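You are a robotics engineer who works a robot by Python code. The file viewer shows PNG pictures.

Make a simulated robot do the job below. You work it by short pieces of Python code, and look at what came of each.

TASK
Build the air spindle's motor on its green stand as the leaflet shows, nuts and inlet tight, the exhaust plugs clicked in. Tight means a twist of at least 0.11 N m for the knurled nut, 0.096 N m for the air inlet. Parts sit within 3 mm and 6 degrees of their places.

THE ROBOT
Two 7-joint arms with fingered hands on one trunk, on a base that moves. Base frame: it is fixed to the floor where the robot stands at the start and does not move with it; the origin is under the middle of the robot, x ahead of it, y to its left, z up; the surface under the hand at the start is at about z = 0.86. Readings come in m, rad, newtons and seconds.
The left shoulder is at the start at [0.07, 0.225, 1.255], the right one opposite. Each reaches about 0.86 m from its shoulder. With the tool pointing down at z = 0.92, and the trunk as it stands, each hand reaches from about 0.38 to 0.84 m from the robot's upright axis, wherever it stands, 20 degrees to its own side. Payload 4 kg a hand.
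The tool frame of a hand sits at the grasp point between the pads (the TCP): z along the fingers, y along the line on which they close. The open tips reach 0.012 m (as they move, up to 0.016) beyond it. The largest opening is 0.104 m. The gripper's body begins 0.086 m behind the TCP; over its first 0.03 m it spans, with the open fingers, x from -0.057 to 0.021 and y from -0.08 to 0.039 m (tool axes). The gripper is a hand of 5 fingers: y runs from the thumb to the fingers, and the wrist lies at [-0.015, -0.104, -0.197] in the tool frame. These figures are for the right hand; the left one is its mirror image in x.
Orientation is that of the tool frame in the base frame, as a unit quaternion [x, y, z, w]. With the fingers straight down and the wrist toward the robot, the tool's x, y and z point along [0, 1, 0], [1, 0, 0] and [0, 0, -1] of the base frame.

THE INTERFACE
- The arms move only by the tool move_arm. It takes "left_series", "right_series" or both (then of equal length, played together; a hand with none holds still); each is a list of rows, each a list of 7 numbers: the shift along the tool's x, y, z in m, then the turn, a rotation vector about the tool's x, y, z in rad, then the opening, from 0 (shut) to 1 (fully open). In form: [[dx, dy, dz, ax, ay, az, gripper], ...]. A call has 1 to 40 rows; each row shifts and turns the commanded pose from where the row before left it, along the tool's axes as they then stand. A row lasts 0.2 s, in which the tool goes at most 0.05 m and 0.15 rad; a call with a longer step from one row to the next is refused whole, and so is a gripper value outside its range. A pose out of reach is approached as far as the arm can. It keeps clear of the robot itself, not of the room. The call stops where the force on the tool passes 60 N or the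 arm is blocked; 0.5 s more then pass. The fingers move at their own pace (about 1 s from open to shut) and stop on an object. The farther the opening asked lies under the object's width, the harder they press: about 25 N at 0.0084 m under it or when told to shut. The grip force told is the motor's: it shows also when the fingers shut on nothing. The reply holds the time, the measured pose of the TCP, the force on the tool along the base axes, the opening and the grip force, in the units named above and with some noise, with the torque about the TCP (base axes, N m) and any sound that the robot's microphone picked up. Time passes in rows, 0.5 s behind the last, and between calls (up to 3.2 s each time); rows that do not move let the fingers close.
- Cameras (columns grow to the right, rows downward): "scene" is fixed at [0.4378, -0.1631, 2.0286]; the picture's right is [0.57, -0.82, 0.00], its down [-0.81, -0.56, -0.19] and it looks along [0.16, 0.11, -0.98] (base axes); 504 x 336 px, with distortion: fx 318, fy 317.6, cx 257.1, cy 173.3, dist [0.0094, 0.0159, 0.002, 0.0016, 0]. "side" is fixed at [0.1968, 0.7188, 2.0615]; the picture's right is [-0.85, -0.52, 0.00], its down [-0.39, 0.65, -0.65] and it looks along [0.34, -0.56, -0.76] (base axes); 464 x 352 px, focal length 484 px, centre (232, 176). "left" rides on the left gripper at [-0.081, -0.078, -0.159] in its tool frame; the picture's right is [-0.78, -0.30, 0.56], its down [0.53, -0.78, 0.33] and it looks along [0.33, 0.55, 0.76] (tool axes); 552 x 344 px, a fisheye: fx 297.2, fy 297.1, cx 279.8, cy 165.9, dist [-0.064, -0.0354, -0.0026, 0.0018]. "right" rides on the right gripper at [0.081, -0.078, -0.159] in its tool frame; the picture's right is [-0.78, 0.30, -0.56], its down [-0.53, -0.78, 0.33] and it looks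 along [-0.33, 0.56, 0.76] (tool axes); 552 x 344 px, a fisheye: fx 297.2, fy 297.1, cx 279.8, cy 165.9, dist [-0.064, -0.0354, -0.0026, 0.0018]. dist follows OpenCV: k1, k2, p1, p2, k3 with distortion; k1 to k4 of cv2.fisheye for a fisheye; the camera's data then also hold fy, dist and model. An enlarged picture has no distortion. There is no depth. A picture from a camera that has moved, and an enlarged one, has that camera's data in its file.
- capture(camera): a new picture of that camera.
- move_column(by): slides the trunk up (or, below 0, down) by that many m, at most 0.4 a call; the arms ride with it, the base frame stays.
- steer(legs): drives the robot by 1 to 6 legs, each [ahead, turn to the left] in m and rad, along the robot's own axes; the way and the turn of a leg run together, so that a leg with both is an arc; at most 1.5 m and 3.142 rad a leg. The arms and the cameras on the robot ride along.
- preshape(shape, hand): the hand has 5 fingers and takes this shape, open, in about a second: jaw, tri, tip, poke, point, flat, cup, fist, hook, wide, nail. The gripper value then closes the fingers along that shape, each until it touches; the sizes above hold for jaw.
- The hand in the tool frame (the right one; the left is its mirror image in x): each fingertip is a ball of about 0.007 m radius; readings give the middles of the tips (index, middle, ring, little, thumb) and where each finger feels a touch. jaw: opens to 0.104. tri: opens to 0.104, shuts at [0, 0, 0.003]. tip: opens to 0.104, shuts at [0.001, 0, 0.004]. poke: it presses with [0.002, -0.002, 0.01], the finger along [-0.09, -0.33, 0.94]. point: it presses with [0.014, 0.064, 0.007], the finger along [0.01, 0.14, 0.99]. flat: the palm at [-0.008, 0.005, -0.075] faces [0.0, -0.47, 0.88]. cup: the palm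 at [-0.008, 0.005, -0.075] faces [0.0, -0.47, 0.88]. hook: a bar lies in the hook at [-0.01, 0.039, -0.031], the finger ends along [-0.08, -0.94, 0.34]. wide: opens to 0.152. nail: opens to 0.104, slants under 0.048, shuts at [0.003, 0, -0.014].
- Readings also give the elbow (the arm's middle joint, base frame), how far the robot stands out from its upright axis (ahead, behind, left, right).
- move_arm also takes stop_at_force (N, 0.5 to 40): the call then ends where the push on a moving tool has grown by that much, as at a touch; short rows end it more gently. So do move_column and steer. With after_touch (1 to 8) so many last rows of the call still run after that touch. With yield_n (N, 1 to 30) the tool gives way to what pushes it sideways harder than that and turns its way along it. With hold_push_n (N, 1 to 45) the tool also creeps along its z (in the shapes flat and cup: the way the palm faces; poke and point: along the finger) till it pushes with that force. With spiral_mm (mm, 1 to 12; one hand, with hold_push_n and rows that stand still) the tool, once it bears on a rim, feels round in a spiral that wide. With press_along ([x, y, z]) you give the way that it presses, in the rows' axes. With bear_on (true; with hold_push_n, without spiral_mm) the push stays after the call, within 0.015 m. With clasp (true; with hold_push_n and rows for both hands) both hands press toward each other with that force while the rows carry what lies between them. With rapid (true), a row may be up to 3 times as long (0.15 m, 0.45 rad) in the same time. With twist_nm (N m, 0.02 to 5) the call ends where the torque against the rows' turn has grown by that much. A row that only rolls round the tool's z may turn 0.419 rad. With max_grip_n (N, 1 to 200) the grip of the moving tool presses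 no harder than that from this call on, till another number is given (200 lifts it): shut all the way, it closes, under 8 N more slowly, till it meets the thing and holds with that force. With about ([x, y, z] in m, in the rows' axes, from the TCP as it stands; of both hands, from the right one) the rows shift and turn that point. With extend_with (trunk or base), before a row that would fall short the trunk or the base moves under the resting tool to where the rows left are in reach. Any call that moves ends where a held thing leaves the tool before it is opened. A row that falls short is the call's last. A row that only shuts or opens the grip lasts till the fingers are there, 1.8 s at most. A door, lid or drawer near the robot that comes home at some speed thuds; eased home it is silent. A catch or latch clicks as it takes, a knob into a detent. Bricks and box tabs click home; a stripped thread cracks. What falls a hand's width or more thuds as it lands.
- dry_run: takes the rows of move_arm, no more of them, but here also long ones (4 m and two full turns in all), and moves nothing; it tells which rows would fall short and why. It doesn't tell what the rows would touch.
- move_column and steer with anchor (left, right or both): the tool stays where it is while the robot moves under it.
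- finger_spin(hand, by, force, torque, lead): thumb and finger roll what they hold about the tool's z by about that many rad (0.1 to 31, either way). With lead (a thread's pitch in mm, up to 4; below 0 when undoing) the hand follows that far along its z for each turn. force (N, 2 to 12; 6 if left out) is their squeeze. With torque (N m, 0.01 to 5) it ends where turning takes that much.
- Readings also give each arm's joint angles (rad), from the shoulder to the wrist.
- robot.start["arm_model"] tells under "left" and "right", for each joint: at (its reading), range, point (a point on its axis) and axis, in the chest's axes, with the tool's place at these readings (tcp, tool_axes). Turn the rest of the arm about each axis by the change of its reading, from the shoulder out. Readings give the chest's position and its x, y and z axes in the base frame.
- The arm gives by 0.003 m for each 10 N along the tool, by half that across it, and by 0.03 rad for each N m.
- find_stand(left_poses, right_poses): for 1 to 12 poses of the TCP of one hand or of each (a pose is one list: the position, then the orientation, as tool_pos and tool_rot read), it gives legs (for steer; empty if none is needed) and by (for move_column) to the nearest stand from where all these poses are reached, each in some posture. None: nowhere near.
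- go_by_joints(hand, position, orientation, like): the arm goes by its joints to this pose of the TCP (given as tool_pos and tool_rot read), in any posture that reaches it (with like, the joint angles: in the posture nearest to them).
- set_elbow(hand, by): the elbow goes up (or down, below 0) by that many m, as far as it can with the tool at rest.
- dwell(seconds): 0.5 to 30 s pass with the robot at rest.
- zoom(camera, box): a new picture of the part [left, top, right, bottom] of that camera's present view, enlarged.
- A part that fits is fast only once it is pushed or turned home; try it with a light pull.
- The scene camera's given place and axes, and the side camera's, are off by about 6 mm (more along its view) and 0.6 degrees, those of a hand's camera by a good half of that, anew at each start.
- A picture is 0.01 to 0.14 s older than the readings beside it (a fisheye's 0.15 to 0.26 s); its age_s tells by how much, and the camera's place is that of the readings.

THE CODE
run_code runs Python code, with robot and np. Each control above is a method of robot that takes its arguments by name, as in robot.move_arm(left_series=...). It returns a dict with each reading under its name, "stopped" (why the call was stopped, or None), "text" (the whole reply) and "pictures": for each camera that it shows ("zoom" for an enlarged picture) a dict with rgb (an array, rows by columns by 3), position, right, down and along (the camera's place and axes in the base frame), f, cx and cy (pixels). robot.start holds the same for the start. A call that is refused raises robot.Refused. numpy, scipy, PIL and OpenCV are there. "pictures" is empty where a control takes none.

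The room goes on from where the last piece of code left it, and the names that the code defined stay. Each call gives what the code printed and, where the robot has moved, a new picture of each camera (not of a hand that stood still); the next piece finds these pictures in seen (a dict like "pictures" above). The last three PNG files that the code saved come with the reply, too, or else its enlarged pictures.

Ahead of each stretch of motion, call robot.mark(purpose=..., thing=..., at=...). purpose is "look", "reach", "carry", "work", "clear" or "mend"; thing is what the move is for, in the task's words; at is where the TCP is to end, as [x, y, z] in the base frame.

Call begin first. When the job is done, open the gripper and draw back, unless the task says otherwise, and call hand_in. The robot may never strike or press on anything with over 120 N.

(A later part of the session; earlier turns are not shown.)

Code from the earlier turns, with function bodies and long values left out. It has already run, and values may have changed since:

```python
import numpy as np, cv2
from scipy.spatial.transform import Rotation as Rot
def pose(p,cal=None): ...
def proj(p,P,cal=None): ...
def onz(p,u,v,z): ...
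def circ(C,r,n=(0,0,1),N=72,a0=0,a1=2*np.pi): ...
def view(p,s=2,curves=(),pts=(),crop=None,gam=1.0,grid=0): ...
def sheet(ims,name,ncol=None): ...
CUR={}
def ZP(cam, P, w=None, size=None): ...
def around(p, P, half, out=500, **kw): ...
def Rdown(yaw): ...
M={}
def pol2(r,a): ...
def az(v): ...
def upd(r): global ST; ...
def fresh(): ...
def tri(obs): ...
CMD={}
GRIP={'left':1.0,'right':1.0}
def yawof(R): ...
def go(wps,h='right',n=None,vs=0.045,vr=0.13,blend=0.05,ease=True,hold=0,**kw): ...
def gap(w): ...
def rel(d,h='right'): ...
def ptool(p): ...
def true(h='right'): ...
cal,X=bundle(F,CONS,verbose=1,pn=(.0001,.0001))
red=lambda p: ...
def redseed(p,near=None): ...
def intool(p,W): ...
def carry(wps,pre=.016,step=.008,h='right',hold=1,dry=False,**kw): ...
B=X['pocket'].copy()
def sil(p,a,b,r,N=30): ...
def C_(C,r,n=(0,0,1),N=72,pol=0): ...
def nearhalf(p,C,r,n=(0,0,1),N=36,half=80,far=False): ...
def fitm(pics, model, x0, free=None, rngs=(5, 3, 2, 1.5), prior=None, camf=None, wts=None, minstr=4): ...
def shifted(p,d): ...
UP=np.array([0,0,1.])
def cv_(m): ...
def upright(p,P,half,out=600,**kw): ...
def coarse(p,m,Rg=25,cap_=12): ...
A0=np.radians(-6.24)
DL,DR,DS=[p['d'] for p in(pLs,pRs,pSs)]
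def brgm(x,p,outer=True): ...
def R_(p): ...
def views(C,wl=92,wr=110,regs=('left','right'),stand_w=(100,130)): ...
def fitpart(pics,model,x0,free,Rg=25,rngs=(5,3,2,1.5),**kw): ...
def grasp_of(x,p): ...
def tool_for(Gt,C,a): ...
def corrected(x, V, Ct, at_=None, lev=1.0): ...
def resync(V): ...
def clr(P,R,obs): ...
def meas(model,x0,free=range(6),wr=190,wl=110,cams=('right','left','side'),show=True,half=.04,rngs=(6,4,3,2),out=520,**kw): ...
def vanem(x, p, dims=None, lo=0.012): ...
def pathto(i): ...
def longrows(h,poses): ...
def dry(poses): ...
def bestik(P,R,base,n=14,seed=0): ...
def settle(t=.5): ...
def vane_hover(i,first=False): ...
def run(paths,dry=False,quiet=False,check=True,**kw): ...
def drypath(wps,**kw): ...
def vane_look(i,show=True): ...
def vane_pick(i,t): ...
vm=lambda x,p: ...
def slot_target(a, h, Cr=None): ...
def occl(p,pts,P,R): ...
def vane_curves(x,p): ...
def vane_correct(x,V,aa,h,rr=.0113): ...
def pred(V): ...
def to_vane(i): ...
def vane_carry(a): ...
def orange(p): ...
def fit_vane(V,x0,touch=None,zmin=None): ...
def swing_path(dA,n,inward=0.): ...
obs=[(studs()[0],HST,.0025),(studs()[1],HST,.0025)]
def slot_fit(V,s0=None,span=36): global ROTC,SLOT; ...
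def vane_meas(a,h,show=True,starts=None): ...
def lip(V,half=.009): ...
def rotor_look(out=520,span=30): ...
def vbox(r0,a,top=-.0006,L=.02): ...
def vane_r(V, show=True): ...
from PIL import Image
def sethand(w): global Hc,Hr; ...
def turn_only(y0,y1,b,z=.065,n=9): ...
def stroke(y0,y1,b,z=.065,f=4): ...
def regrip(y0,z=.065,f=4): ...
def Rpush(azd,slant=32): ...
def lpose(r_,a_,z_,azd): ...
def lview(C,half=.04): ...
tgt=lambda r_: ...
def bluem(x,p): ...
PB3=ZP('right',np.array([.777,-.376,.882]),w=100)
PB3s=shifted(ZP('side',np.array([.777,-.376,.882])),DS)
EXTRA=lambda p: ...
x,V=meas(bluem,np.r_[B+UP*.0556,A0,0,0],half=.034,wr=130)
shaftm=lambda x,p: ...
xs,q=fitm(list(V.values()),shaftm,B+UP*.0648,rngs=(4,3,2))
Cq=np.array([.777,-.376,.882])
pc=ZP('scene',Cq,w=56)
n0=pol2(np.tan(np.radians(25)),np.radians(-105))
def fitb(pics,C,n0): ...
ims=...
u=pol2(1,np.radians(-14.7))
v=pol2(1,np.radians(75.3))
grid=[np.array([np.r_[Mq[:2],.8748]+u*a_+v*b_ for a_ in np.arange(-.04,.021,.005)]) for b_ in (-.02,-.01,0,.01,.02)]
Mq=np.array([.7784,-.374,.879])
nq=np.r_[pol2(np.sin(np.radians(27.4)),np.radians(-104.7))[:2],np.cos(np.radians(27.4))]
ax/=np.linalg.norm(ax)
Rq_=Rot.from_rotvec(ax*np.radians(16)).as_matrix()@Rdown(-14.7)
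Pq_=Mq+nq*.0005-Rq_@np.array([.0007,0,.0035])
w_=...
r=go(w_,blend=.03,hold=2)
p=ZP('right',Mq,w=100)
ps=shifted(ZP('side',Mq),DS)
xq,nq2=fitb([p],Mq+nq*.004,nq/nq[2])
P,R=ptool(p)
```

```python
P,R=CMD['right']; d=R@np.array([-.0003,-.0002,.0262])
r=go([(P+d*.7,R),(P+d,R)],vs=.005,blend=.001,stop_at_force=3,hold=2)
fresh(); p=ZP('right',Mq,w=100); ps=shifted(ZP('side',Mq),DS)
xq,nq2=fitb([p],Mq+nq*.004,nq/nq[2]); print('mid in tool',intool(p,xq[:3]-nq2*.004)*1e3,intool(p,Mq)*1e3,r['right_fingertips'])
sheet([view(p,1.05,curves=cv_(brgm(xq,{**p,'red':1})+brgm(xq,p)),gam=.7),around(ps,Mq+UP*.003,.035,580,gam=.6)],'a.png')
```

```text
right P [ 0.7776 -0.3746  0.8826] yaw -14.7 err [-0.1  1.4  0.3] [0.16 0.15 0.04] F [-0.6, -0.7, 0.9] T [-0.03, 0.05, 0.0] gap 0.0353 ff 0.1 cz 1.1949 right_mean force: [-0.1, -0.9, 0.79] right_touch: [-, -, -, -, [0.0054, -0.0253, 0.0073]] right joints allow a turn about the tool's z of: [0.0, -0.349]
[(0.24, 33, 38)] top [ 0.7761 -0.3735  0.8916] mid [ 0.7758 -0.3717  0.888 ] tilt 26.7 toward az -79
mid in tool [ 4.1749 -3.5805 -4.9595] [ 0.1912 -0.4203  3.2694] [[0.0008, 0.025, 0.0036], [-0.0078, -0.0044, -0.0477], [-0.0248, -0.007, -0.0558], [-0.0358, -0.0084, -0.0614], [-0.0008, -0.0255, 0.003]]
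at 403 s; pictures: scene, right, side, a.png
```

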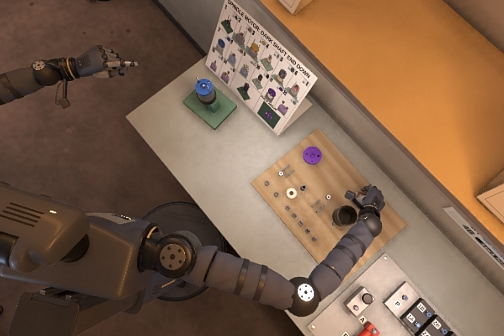

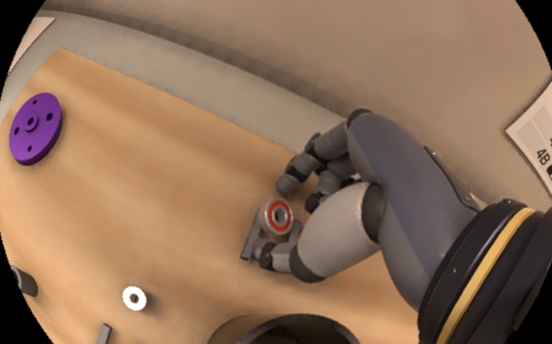

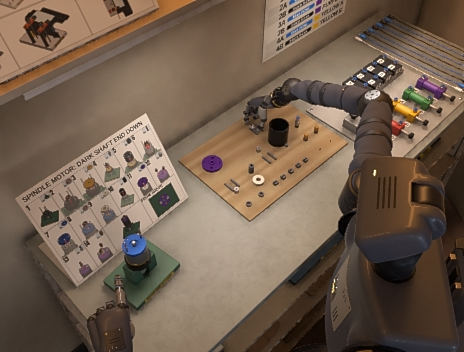

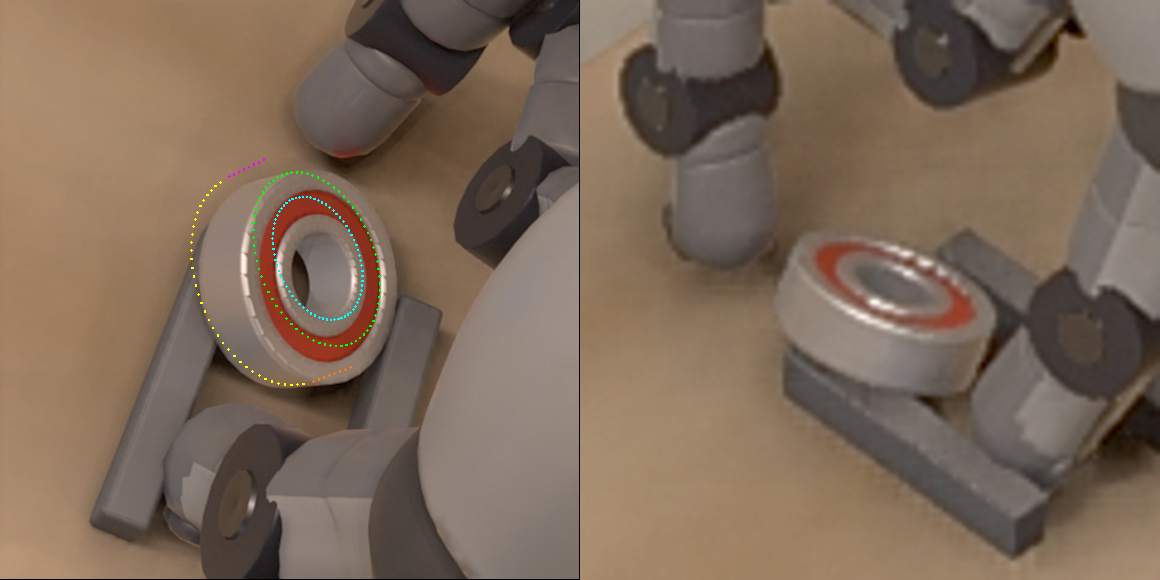

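```python
def fitb2(pics,C,n,rngs=(10,7,5,3,2,1.5),show=None):
    x0=np.r_[C,n[:2]/n[2]]; o=[(p,*(proj(p,x0[:3])+coarse(red(p),brgm(x0,{**p,'red':1}),20))) for p in pics]
    if len(pics)>1: x0[:3],e=tri(o)
    else: x0[:3]=onz(*o[0],C[2])
    x,q=fitm([R_(p) for p in pics],brgm,x0,rngs=rngs); n=np.r_[x[3:5],1];n/=np.linalg.norm(n)
    print(q,'top',x[:3],'tilt %.1f toward az %.0f'%(np.degrees(np.arccos(n[2])),np.degrees(az(n)))); return x,n
xq,nq2=fitb2([p],Mq+nq*.004,nq); tm=intool(p,xq[:3]-nq2*.004); print(tm*1e3)
if abs(tm[0])<.002 and abs(tm[2]-.0038)<.0015:
    P,R=CMD['right']; Pd=P+R@np.array([min(0,tm[0]-.0003),tm[1]*.7,0])
    r=run({'right':[(Pd,R,gap(.029))]*2+[(Pd,R,0.)]*3},max_grip_n=7)
    robot.mark(purpose='carry',thing='bearing',at=list(B+UP*.067))
    r=run({'right':[(Pd+nq*z,R,0.) for z in (.002,.005,.010,.018,.018,.018)]},max_grip_n=10)
    fresh(); P,R=ptool(CUR['right']); Cn=P+R@tm; p=ZP('right',Cn,w=100); ps=shifted(ZP('side',Cn),DS)
    xq,nq2=fitb2([p],Cn+nq*.004,nq); tm=intool(p,xq[:3]-nq2*.004); print('mid',tm*1e3,'n',R.T@nq2)
    sheet([view(p,1.05,curves=cv_(brgm(xq,{**p,'red':1})+brgm(xq,p)),gam=.7),around(ps,Cn,.035,580,gam=.6)],'a.png')
```

```text
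[(0.16, 87, 101)] top [ 0.778  -0.377   0.8818] tilt 27.6 toward az -103
[-1.1612 -0.1067  3.6157]
right P [ 0.7766 -0.3746  0.8821] yaw -14.7 err [-0.6  2.7  0.2] [0.07 0.08 0.03] F [-0.3, 0.3, 0.1] T [0.02, 0.0, 0.01] gap 0.0256 ff 6.2 cz 1.1949 right_mean force: [-0.27, -0.36, 0.19] right_touch: [[-0.0001, 0.013, 0.0038], -, -, -, [-0.0006, -0.0139, 0.0029]] right joints allow a turn about the tool's z of: [0.0, -0.349]
right P [ 0.7745 -0.3839  0.8983] yaw -14.8 err [-0.6  1.4  0.4] [ 0.09  0.09 -0.06] F [-0.1, 0.0, -1.0] T [-0.01, 0.02, -0.01] gap 0.0219 ff 9.6 cz 1.1949 right_mean force: [-0.36, -0.24, -0.36] right_touch: [[0.0015, 0.0133, 0.004], -, -, -, [-0.0001, -0.0119, 0.0029]] right joints allow a turn about the tool's z of: [2.094, -0.524]
[(0.17, 82, 95)] top [ 0.7762 -0.3843  0.8968] tilt 29.0 toward az -102
mid [-0.464   0.1919  4.3511] n [-0.2241  0.0213 -0.9743]
at 406 s; pictures: scene, right, side, a.png
```

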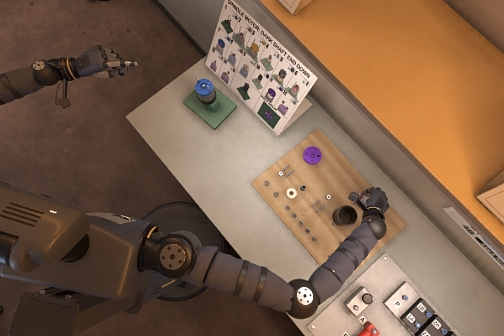

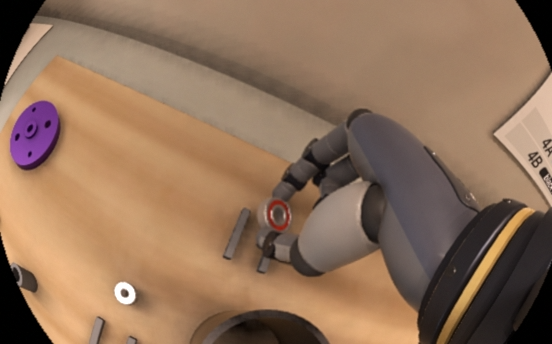

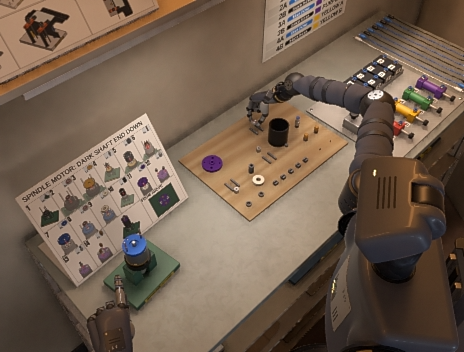

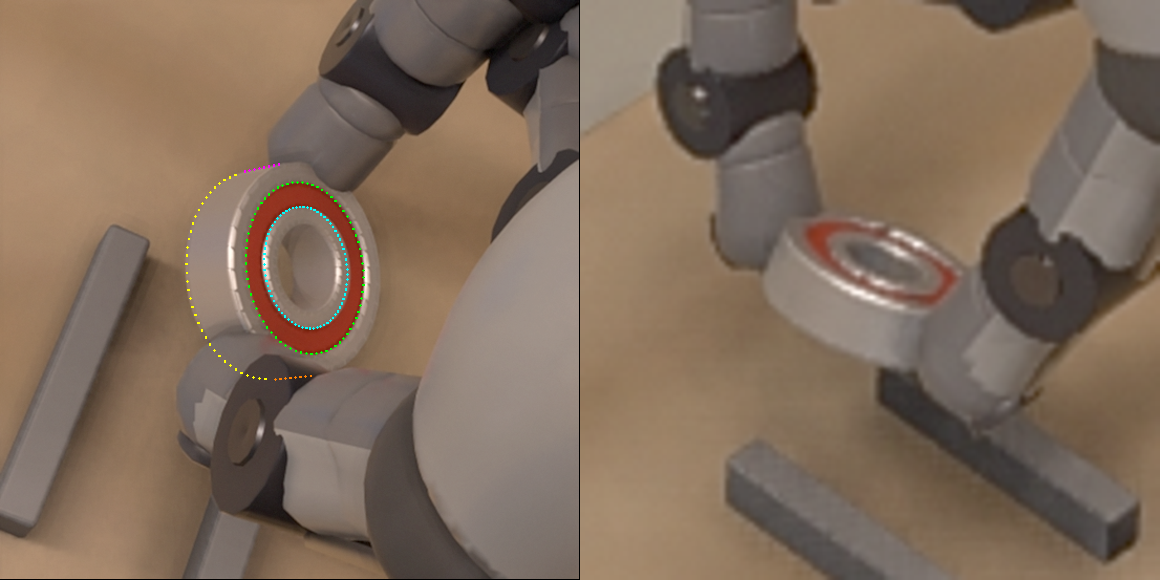

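```python
xb6=np.r_[xq[:3],np.radians(yawof(R)),xq[3:5]]; Gq=grasp_of(xb6,p); CMD['right']=(P,R)
sethand(.026)
for yw in (-15,-5,5,15,25):
    o=[]
    for zt in (.078,.070,.067):
        Pt,Rt=tool_for(Gq,B+UP*zt,np.radians(yw)); o.append(round(float(clr(Pt,Rt,obs))*1e3,1))
    print(yw,o)
SH=xs*[1,1,0]; Pt,Rt=tool_for(Gq,SH+UP*(B[2]+.078),np.radians(5))
w_=[(rel([0,.0,.07]),None),([.76,-.1,1.05],Rot.from_rotvec(.5*Rot.from_matrix(Rt@R.T).as_rotvec()).as_matrix()@R),([.747,.19,1.09],Rt),(Pt+UP*.04,Rt),(Pt,Rt)]
r=carry(w_,pre=0,blend=.02,hold=3)
def brg_at(show=True,half=.03):
    P,R=true('right'); C=P+R@Gq[0]; V=views(C-UP*.008,wr=110,wl=92); P,R=ptool(V['right']); C=P+R@Gq[0]; n=(R@Gq[1])[:,2]
    xq,n=fitb2([V['right']],C,n); xq,q=fitm([R_(V['right']),V['right'],V['left'],R_(V['left']),R_(V['side'])],brgm,xq,rngs=(4,3,2,1.5)); n=np.r_[xq[3:5],1];n/=np.linalg.norm(n)
    print(q,'top-B',(xq[:3]-B)*1e3,'bottom-B',(xq[:3]-n*.008-B)*1e3,'tilt',np.degrees(xq[3:5]))
    cvb=lambda c:cv_(brgm(xq,{**V[c],'red':1})+brgm(xq,V[c]))
    if show: sheet([around(V['right'],C-UP*.008,half,520,gam=.6,curves=cvb('right')),upright(V['left'],C-UP*.008,half,520,gam=.55,curves=cvb('left')),around(V['side'],C-UP*.008,half,520,gam=.55,curves=cvb('side'))],'a.png')
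    return np.r_[xq[:3],np.radians(yawof(R)),xq[3:5]],V
x,V=brg_at()
```

```text
-15 [19.0, 13.4, 11.0]
-5 [21.6, 15.2, 12.7]
5 [18.8, 16.6, 14.2]
15 [15.4, 15.3, 14.0]
25 [11.6, 11.6, 11.6]
right P [0.7478 0.2826 1.0458] yaw 4.8 err [-1.5 -1.7  2.7] [ 0.46  0.23 -0.18] F [0.3, 0.1, -0.3] T [0.03, 0.0, -0.03] gap 0.0219 ff 9.5 cz 1.1972 right_mean force: [0.28, -0.23, -0.18] right_touch: [[0.0012, 0.0129, 0.0042], -, -, -, [-0.0003, -0.0118, 0.0032]] right joints allow a turn about the tool's z of: [1.571, -2.618]
[(0.23, 94, 120)] top [0.7478 0.2819 1.0416] tilt 1.0 toward az -23
[(0.54, 87, 124), (0.44, 31, 32), (0.57, 18, 23), (0.43, 74, 93), (0.73, 22, 47)] top-B [-2.0515 -0.3894 77.7936] bottom-B [-2.1805 -0.3179 69.795 ] tilt [ 0.9237 -0.5124]
at 411 s; pictures: scene, right, side, a.png
```

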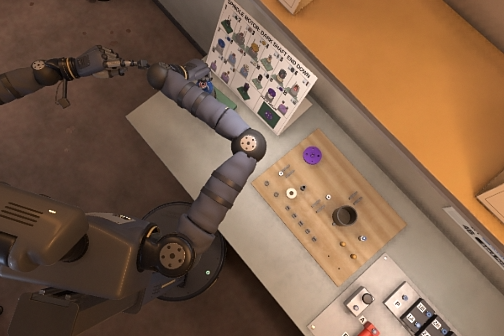

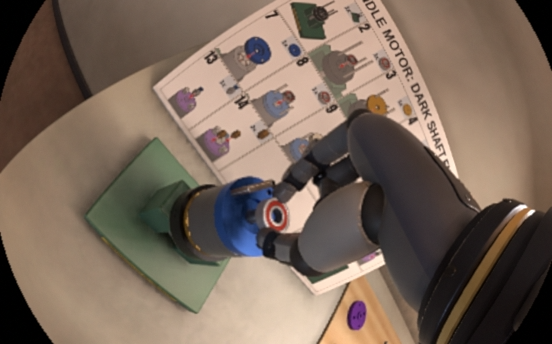

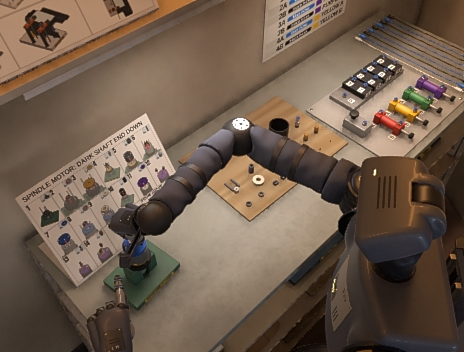

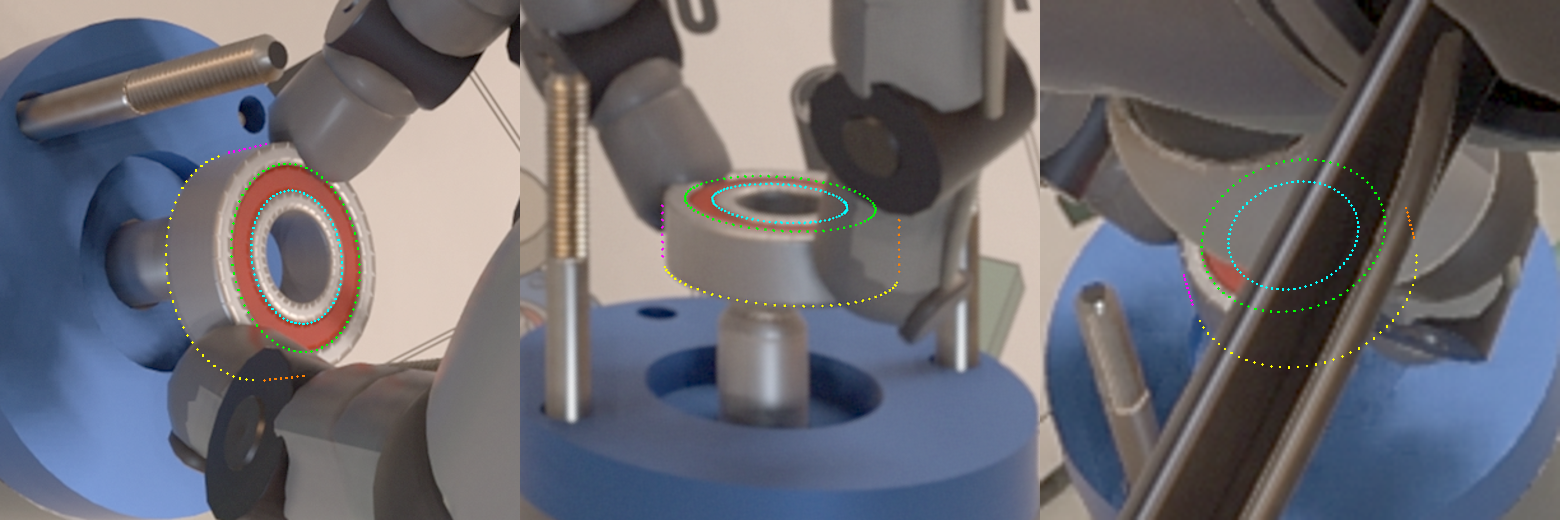

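```python
resync(V); Pc,Rc=corrected(x,V,B+np.array([.0005,0,.0742]),lev=.7)
r=go([(Pc,Rc)],n=3,hold=3,quiet=True); x,V=brg_at(show=False)
resync(V); Pc,Rc=corrected(x,V,B+np.array([.0005,0,x[2]-B[2]-.0005]),lev=0); print((Pc-CMD['right'][0])*1e3)
dz=x[2]-B[2]-.0005-.0665
pth=[(Pc,Rc,0.)]+[(Pc-UP*z,Rc,0.) for z in np.linspace(.001,dz,7)]; pth+=[pth[-1]]*2
r=run({'right':pth},stop_at_force=3); x,V=brg_at()
```

```text
[(0.27, 97, 119)] top [0.752  0.2823 1.0373] tilt 0.2 toward az 46
[(0.61, 74, 123), (0.23, 32, 32), (0.45, 23, 26), (0.48, 89, 110), (0.58, 30, 52)] top-B [ 2.0623  0.2211 73.6714] bottom-B [ 2.0315  0.1674 65.6716] tilt [0.221  0.3849]
[-1.5623 -0.2211 -0.5   ]
right P [0.7502 0.2836 1.0344] yaw 4.8 err [-0.1  0.1  2.4] [-0.06 -0.07 -0.02] F [-1.4, 0.9, 0.1] T [-0.01, 0.01, -0.01] gap 0.0214 ff 10.2 cz 1.1987 right_mean force: [-0.74, 0.36, 0.08] right_touch: [[0.0008, 0.0111, 0.0041], -, -, -, [0.0005, -0.0131, 0.0034]] right joints allow a turn about the tool's z of: [1.571, -2.618]
[(0.29, 91, 112)] top [0.7503 0.2824 1.0307] tilt 3.9 toward az -84
[(0.56, 70, 111), (0.2, 34, 35), (0.48, 19, 28), (0.36, 81, 100), (0.72, 20, 44)] top-B [ 0.4542  0.1655 66.9297] bottom-B [ 0.4147  0.545  58.9388] tilt [ 0.2835 -2.7212]
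at 415 s; pictures: scene, right, side, a.png
```

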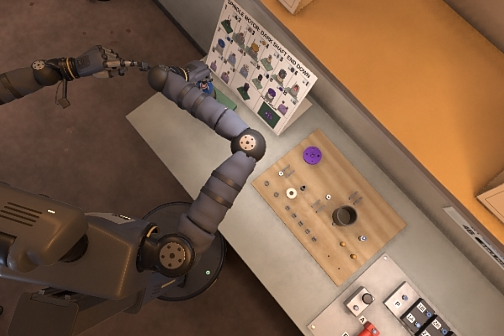

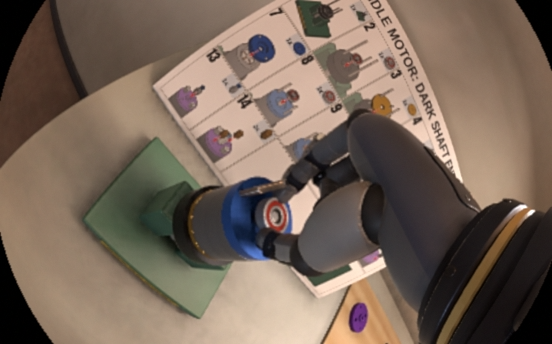

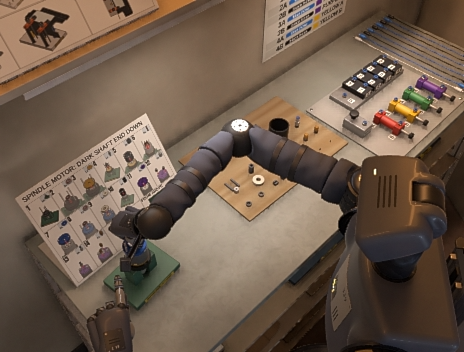

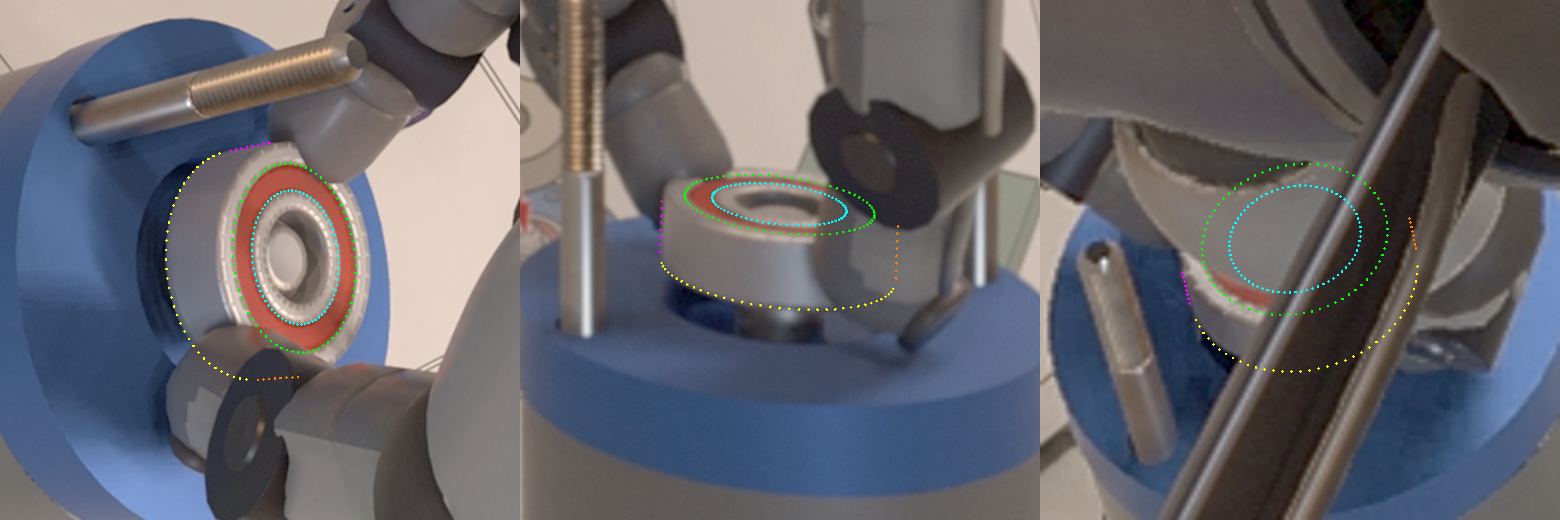

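```python
resync(V); P,R=CMD['right']; g=gap(.033)
robot.mark(purpose='clear',thing='bearing',at=list(P+UP*.02))
r=run({'right':[(P+UP*.0003,R,g)]*3+[(P+UP*z,R,g) for z in (.006,.014,.018,.018,.018)]})
def brg_seat():
    C=B+UP*.0585; V=views(C,wr=110,wl=92)
    xq,n=fitb2([V['right']],C,UP); xq,q=fitm([R_(V['right']),V['right'],V['left'],R_(V['left'])],brgm,xq,rngs=(4,3,2,1.5)); print(q,'top-B',(xq[:3]-B)*1e3,'tilt',np.degrees(xq[3:5]))
    cvb=lambda c:cv_(brgm(xq,{**V[c],'red':1}))
    sheet([around(V['right'],C,.028,520,gam=.6,curves=cvb('right')),upright(V['left'],C,.028,520,gam=.55,curves=cvb('left')),around(V['side'],C,.028,520,gam=.55,curves=cvb('side'))],'a.png'); return xq,V
xq,V=brg_seat()
```

```text
right P [0.7494 0.2838 1.0532] yaw 4.8 err [-1.1  0.2  2.7] [-0.05 -0.05  0.03] F [0.5, 0.0, -0.2] T [-0.04, 0.01, 0.01] gap 0.0348 ff 0.0 cz 1.1987 right_mean force: [0.08, 0.08, -0.15] right joints allow a turn about the tool's z of: [1.571, -2.618]
[(0.22, 132, 140)] top [0.7495 0.2833 1.0273] tilt 3.9 toward az 98
[(0.24, 132, 140), (0.42, 31, 39), (0.37, 25, 31), (0.49, 101, 129)] top-B [ 0.2096  0.4306 62.8646] tilt [-0.1439  3.8056]
at 417 s; pictures: scene, right, side, a.png
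```

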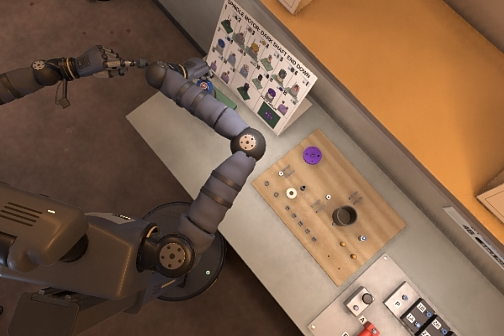

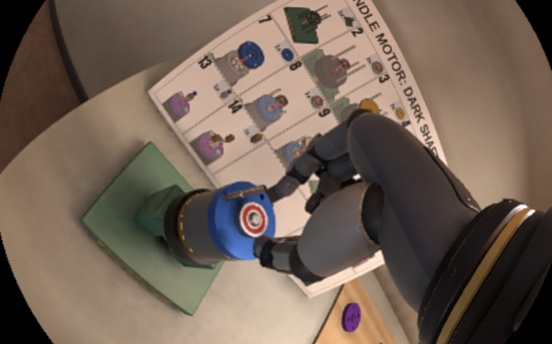

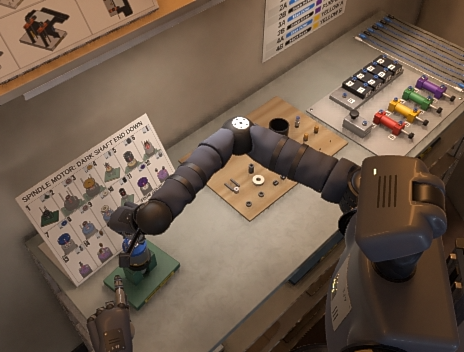

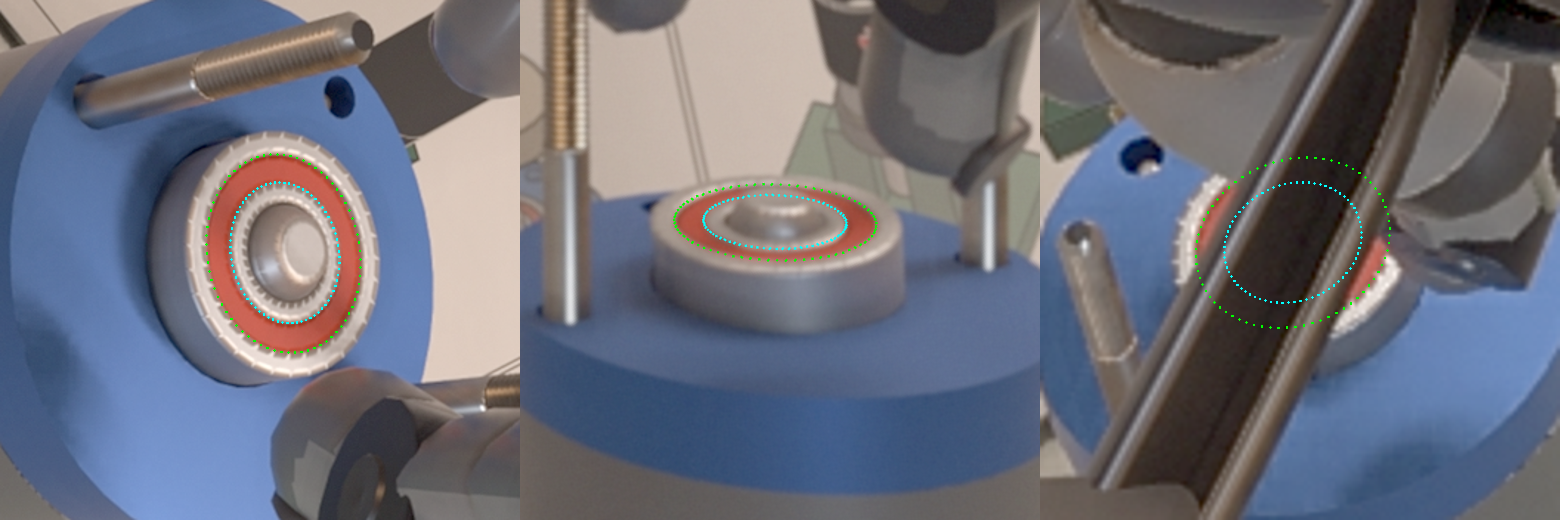

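```python
resync(V); P,R=CMD['right']; g=gap(.0095); bc=np.array([.0005,0,.0035])
Pp=lambda dy,z: B+np.array([.0002,dy,z+.007])-R@bc
robot.mark(purpose='work',thing='bearing (press it into the pocket)',at=list(Pp(0,.058)))
r=run({'right':[(P,R,g)]*2+[(Pp(-.0015,.069),R,g),(Pp(-.0015,.066),R,g)]+[(Pp(-.0015,z),R,g) for z in (.065,.064,.063,.062,.061,.061)]},stop_at_force=1.8)
xq,V=brg_seat(); print(r.get('right_touch'),(ptool(V['right'])[0]-B)*1e3)
```

```text
right P [0.7487 0.2815 1.0402] yaw 4.6 err [0. 0. 0.] [-0.05  0.02 -0.23] F [-0.2, -0.8, 1.2] T [-0.01, -0.01, 0.01] gap 0.0104 ff 0.1 cz 1.1986 right_touch: [-, -, -, -, [0.0005, -0.012, 0.0115]] right joints allow a turn about the tool's z of: [1.571, -2.618] stopped in row 10 (right hand): the force on the tool changed by as much as was asked; the commanded pose now lies on the row's line, as far along as the tool got
[(0.22, 76, 91)] top [0.7524 0.2805 1.0226] tilt 6.1 toward az 127
[(0.19, 76, 92), (0.53, 26, 34), (0.27, 5, 5), (0.52, 16, 27)] top-B [ 2.8909 -2.1772 58.3176] tilt [-3.4862  4.4817]
[None, None, None, None, [0.0005, -0.012, 0.0115]] [ 0.9457 -2.4324 71.2564]
at 420 s; pictures: scene, right, side, a.png
```

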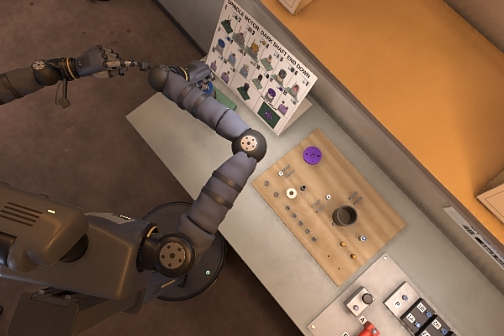

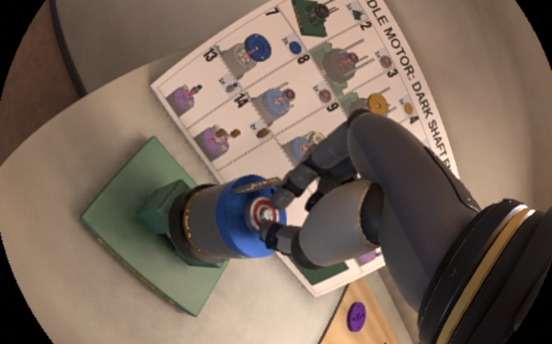

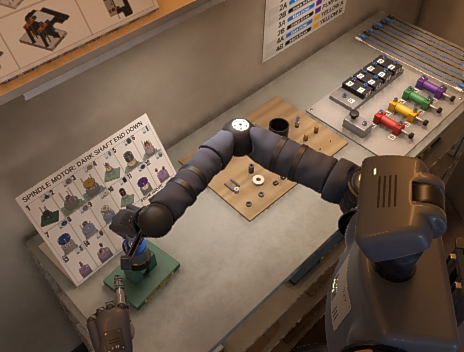

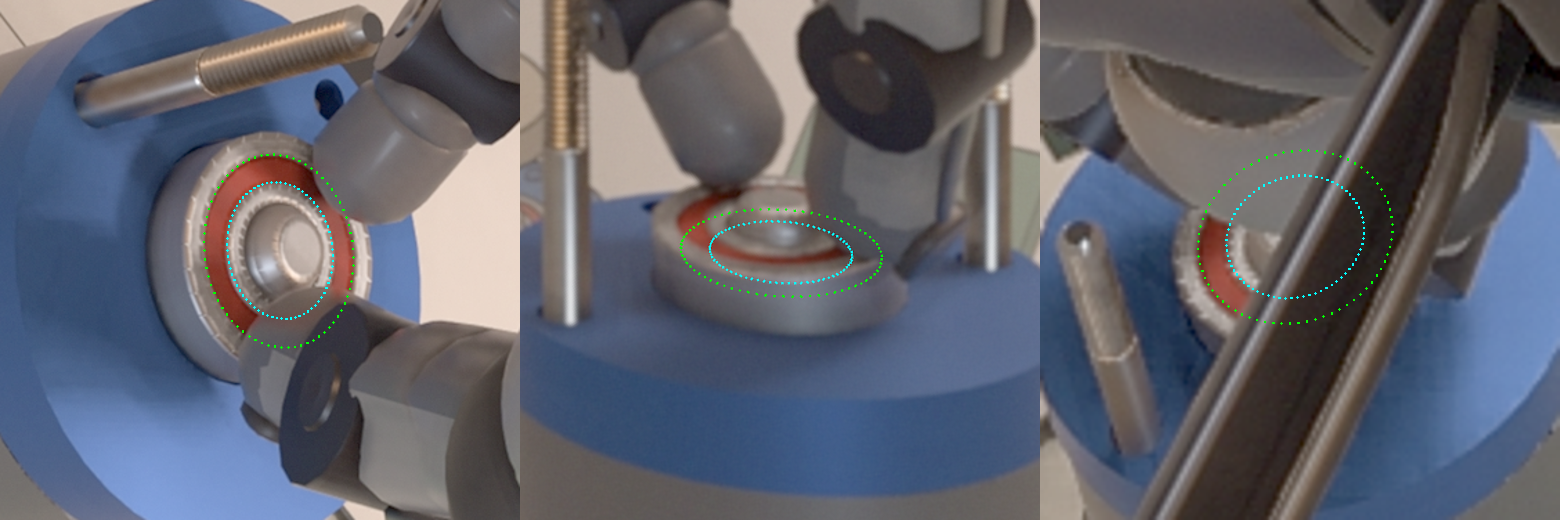

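```python
P,R=CMD['right']
pth=[(P+np.array([0,dy,dz]),R,g) for dy,dz in ((0,-.0007),(.0007,-.0012),(.0014,-.0014),(.0021,-.0015),(.0028,-.0016),(.0028,-.0016),(.0028,-.0016))]
r=run({'right':pth},stop_at_force=6)
def brg_show():
    C=B+UP*.0585; V=views(C,wr=110,wl=92); cvs=[circ(B+np.array([.0002,.0003,z]),.013) for z in (.058,)]
    sheet([around(V['right'],C,.028,520,gam=.6),upright(V['left'],C,.028,520,gam=.55,curves=cvs),around(V['side'],C,.028,520,gam=.55)],'a.png'); return V
V=brg_show(); print((ptool(V['right'])[0]-B)*1e3)
```

```text
right P [0.7502 0.2844 1.0384] yaw 4.8 err [ 1.5  0.1 -0.2] [-0.06  0.04 -0.07] F [0.0, 0.7, 0.6] T [-0.02, 0.01, 0.02] gap 0.0075 ff 1.6 cz 1.1986 right_mean force: [0.09, -0.21, 0.9] right_touch: [[0.0009, 0.0031, 0.0074], -, -, -, [0.0005, -0.0044, 0.0068]] right joints allow a turn about the tool's z of: [1.571, -2.618]
[ 1.0117  0.1787 70.5225]
at 422 s; pictures: scene, side, a.png
```

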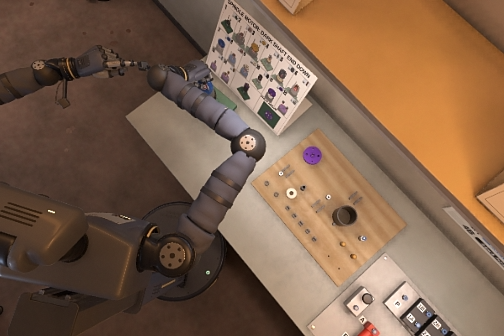

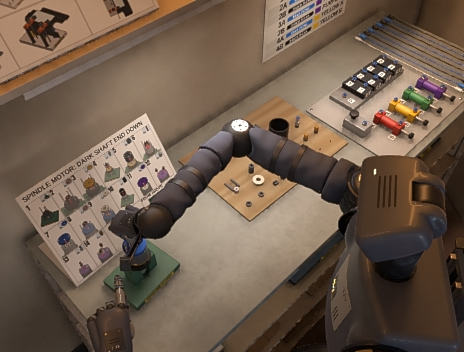

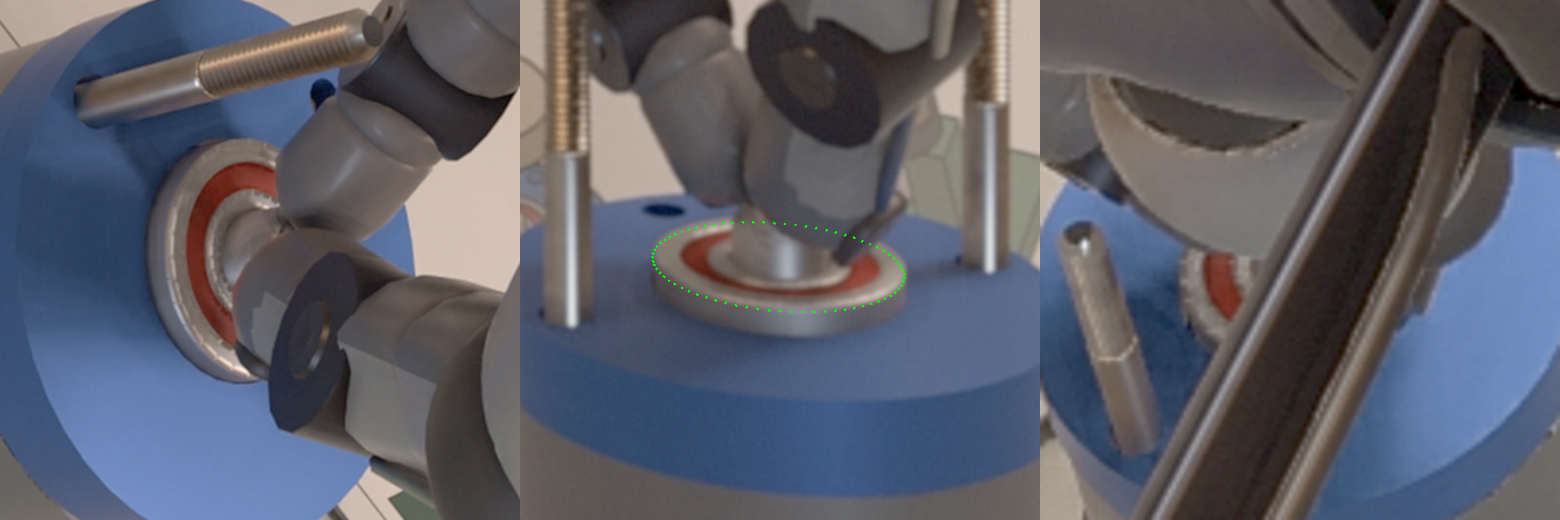

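```python
resync(V); P,R=CMD['right']; g=gap(.0125); P1=Pp(.0002,.0625)
r=run({'right':[(P,R,g)]*2+[(P1-UP*z,R,g) for z in (0,.0015,.003,.004,.005,.006,.007,.007)]},stop_at_force=5)
V=views(B+UP*.0585,wr=110,wl=92); print((ptool(V['right'])[0]-B)*1e3); resync(V); P,R=CMD['right']
robot.mark(purpose='clear',thing='bearing',at=list(B+UP*.12))
R2=Rot.from_rotvec(.6*Rot.from_matrix(Rdown(0)@R.T).as_rotvec()).as_matrix()@R
r=go([(P+UP*.012,R,gap(.02)),(P+UP*.055,R2,gap(.03))],hold=2)
xq,V=brg_seat()
```

```text
right P [0.7475 0.2851 1.0356] yaw 4.8 err [-1.5  1.4  4.6] [0.   0.02 0.02] F [-0.5, 0.6, 3.4] T [-0.03, 0.03, 0.03] gap 0.0113 ff 0.1 cz 1.1987 right_touch: [[0.0024, 0.0126, 0.0107], -, -, -, [0.0028, -0.0161, 0.0115]] right joints allow a turn about the tool's z of: [0.873, -2.618]
[-0.2376  0.9745 66.7185]
right P [0.7483 0.2846 1.0899] yaw 1.8 err [-0.4  0.5  3.3] [ 0.33 -0.16 -0.1 ] F [0.2, -0.6, -0.5] T [0.01, 0.02, -0.01] gap 0.0291 ff 0.0 cz 1.1987 right_mean force: [-0.28, -0.34, 0.52] right joints allow a turn about the tool's z of: [1.571, -2.618]
[(0.13, 142, 144)] top [0.7497 0.2827 1.0224] tilt 0.0 toward az -154
[(0.16, 140, 144), (0.65, 8, 13), (0.65, 3, 6), (0.45, 89, 118)] top-B [ 0.4182 -0.1301 58.2385] tilt [ 0.6054 -0.2983]
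at 426 s; pictures: scene, right, side, a.png
```

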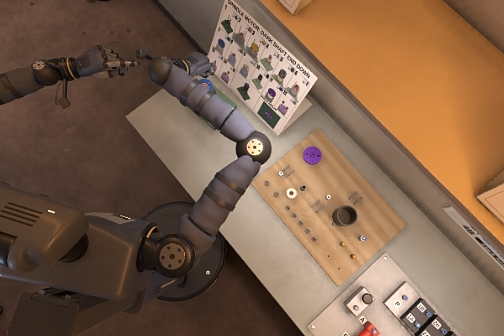

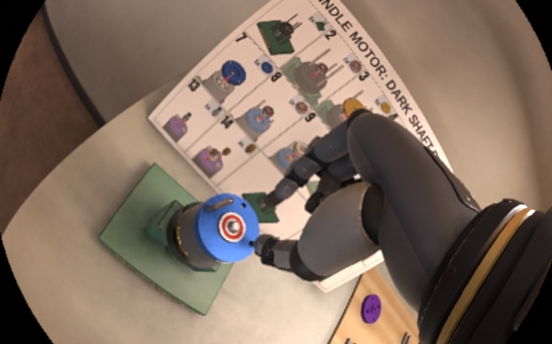

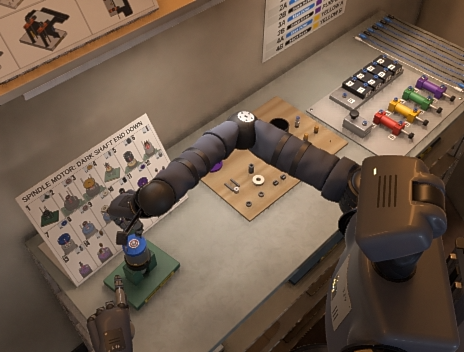

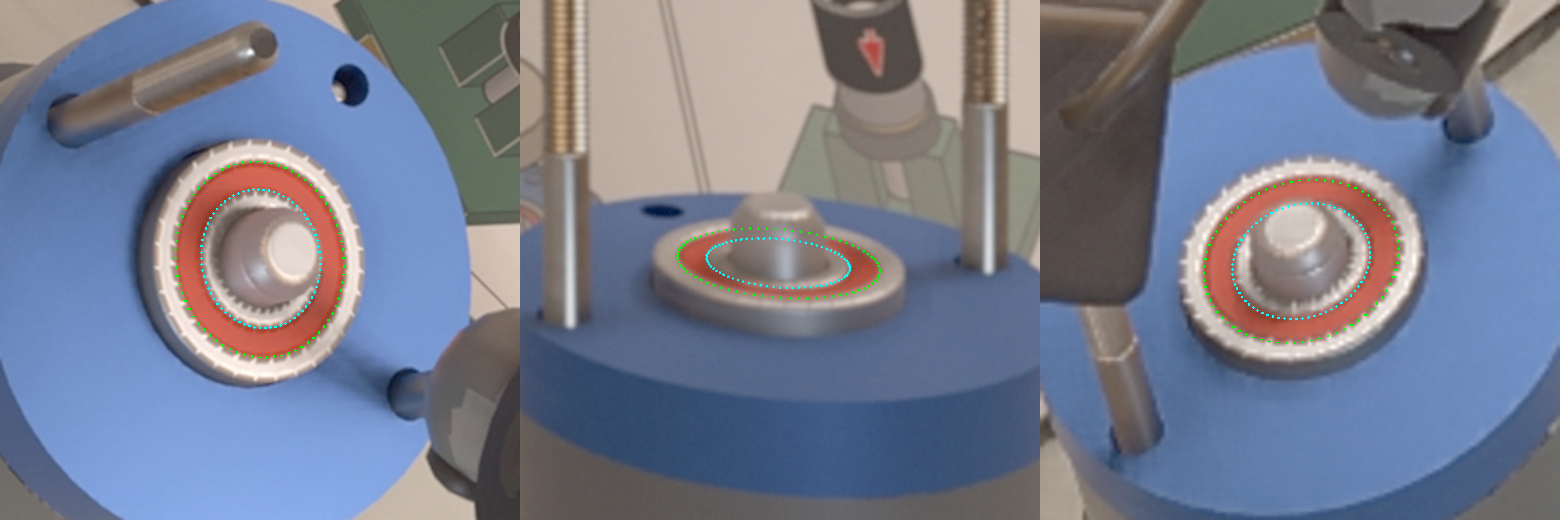

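```python
ims=[]
for c,b in (('right',[262,118,322,178]),('left',[345,150,395,200]),('left',[385,110,435,160])):
    z=robot.zoom(camera=c,box=b)['pictures']['zoom']; im=z['rgb'].astype(float)/255
    ims.append(Image.fromarray((im**.7*255).astype(np.uint8)).resize((520,520),Image.LANCZOS))
sheet(ims,'a.png')
ps=shifted(ZP('side',X['spacer'],w=78),DS); pc=ZP('scene',X['spacer'],w=56)
sheet([around(ps,X['spacer'],.035,500,gam=.9),around(pc,X['spacer'],.035,500,gam=.9)],'b.png'); print(X['spacer'],[k for k in M])
```

```text
[ 0.6401 -0.1727  0.8806] ['brg1o', 'brg1red', 'brg1i', 'yel', 'yelh', 'blue', 'bluep', 'purp', 'spacer', 'spacerh', 'cyl', 'cylb', 'slv', 'slvi', 'base', 'pocket', 'nutA', 'nutB', 'yelP', 'blueP', 'cylP', 'purpP', 'nutAh']
at 426 s; pictures: a.png, b.png
```

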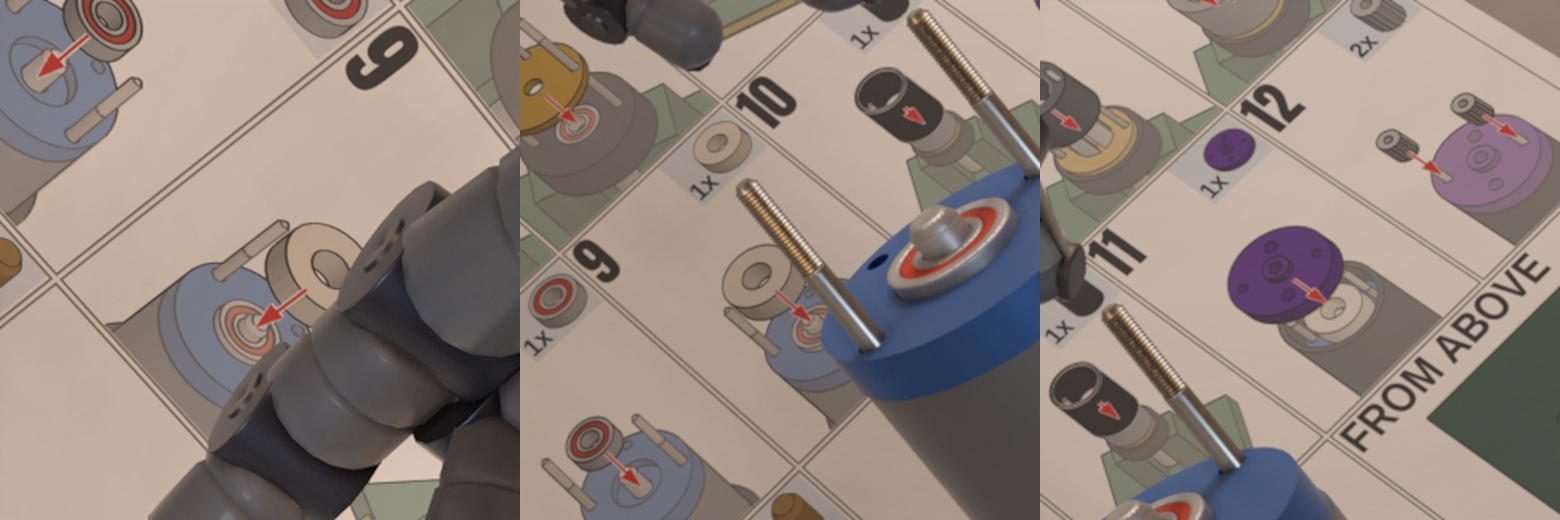

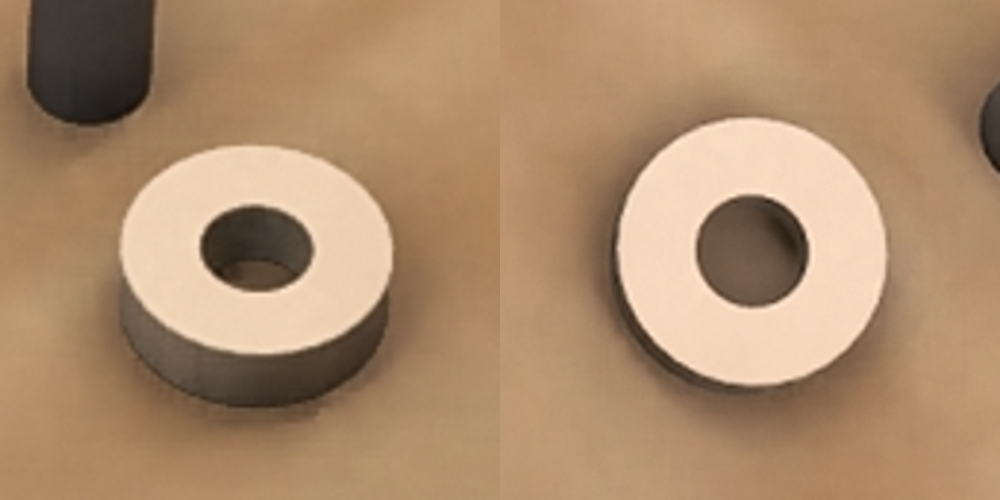

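```python
def ringm(x,p,Ro=.019,Ri=.00785,T=.012):
    n=np.array([x[4],x[5],1.]);n/=np.linalg.norm(n); C=x[:3]
    return [C_(C,Ro,n,72),C_(C,Ri,n,36),nearhalf(p,C-n*T,Ro,n,36,70)]
Cs=X['spacer'].copy(); Rs=Rdown(32); P,R=ptool(V['right']); CMD['right']=(P,R)
robot.mark(purpose='reach',thing='spacer ring',at=list(Cs+UP*.001))
w_=[([.735,.16,1.088],Rdown(8),gap(.05)),([.67,-.07,.99],Rs),(Cs+[.003,.01,.055],Rs),(Cs+UP*.024,Rs)]
r=go(w_,blend=.03,hold=2)
fresh(); p=ZP('right',Cs,w=130); ps=shifted(ZP('side',Cs),DS)
xr,q=fitpart([p],ringm,np.r_[Cs,0,0,0],(0,1,2),rngs=(8,5,3,2,1.5)); print(q,xr,intool(p,xr[:3])*1e3, r['right_fingertips'])
sheet([view(p,1.05,curves=cv_(ringm(xr,p)),gam=.8),around(ps,Cs,.05,580,gam=.6)],'a.png')
```

```text
right P [ 0.6376 -0.1735  0.908 ] yaw 31.8 err [-2.5 -0.8  3.4] [-0.16 -0.04 -0.15] F [-0.3, -0.5, -0.5] T [0.0, 0.01, 0.01] gap 0.0497 ff 0.0 cz 1.1966 right_mean force: [0.05, 0.16, -0.31] right joints allow a turn about the tool's z of: [0.0, -3.142]
[(0.21, 136, 140)] [ 0.6409 -0.1727  0.8803  0.      0.      0.    ] [-0.1216  2.6544 26.3359] [[0.0005, 0.0314, 0.0043], [-0.0081, -0.0039, -0.0464], [-0.0249, -0.0072, -0.0552], [-0.0367, -0.008, -0.0621], [0.0002, -0.0332, 0.0027]]
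at 430 s; pictures: scene, right, side, a.png
```

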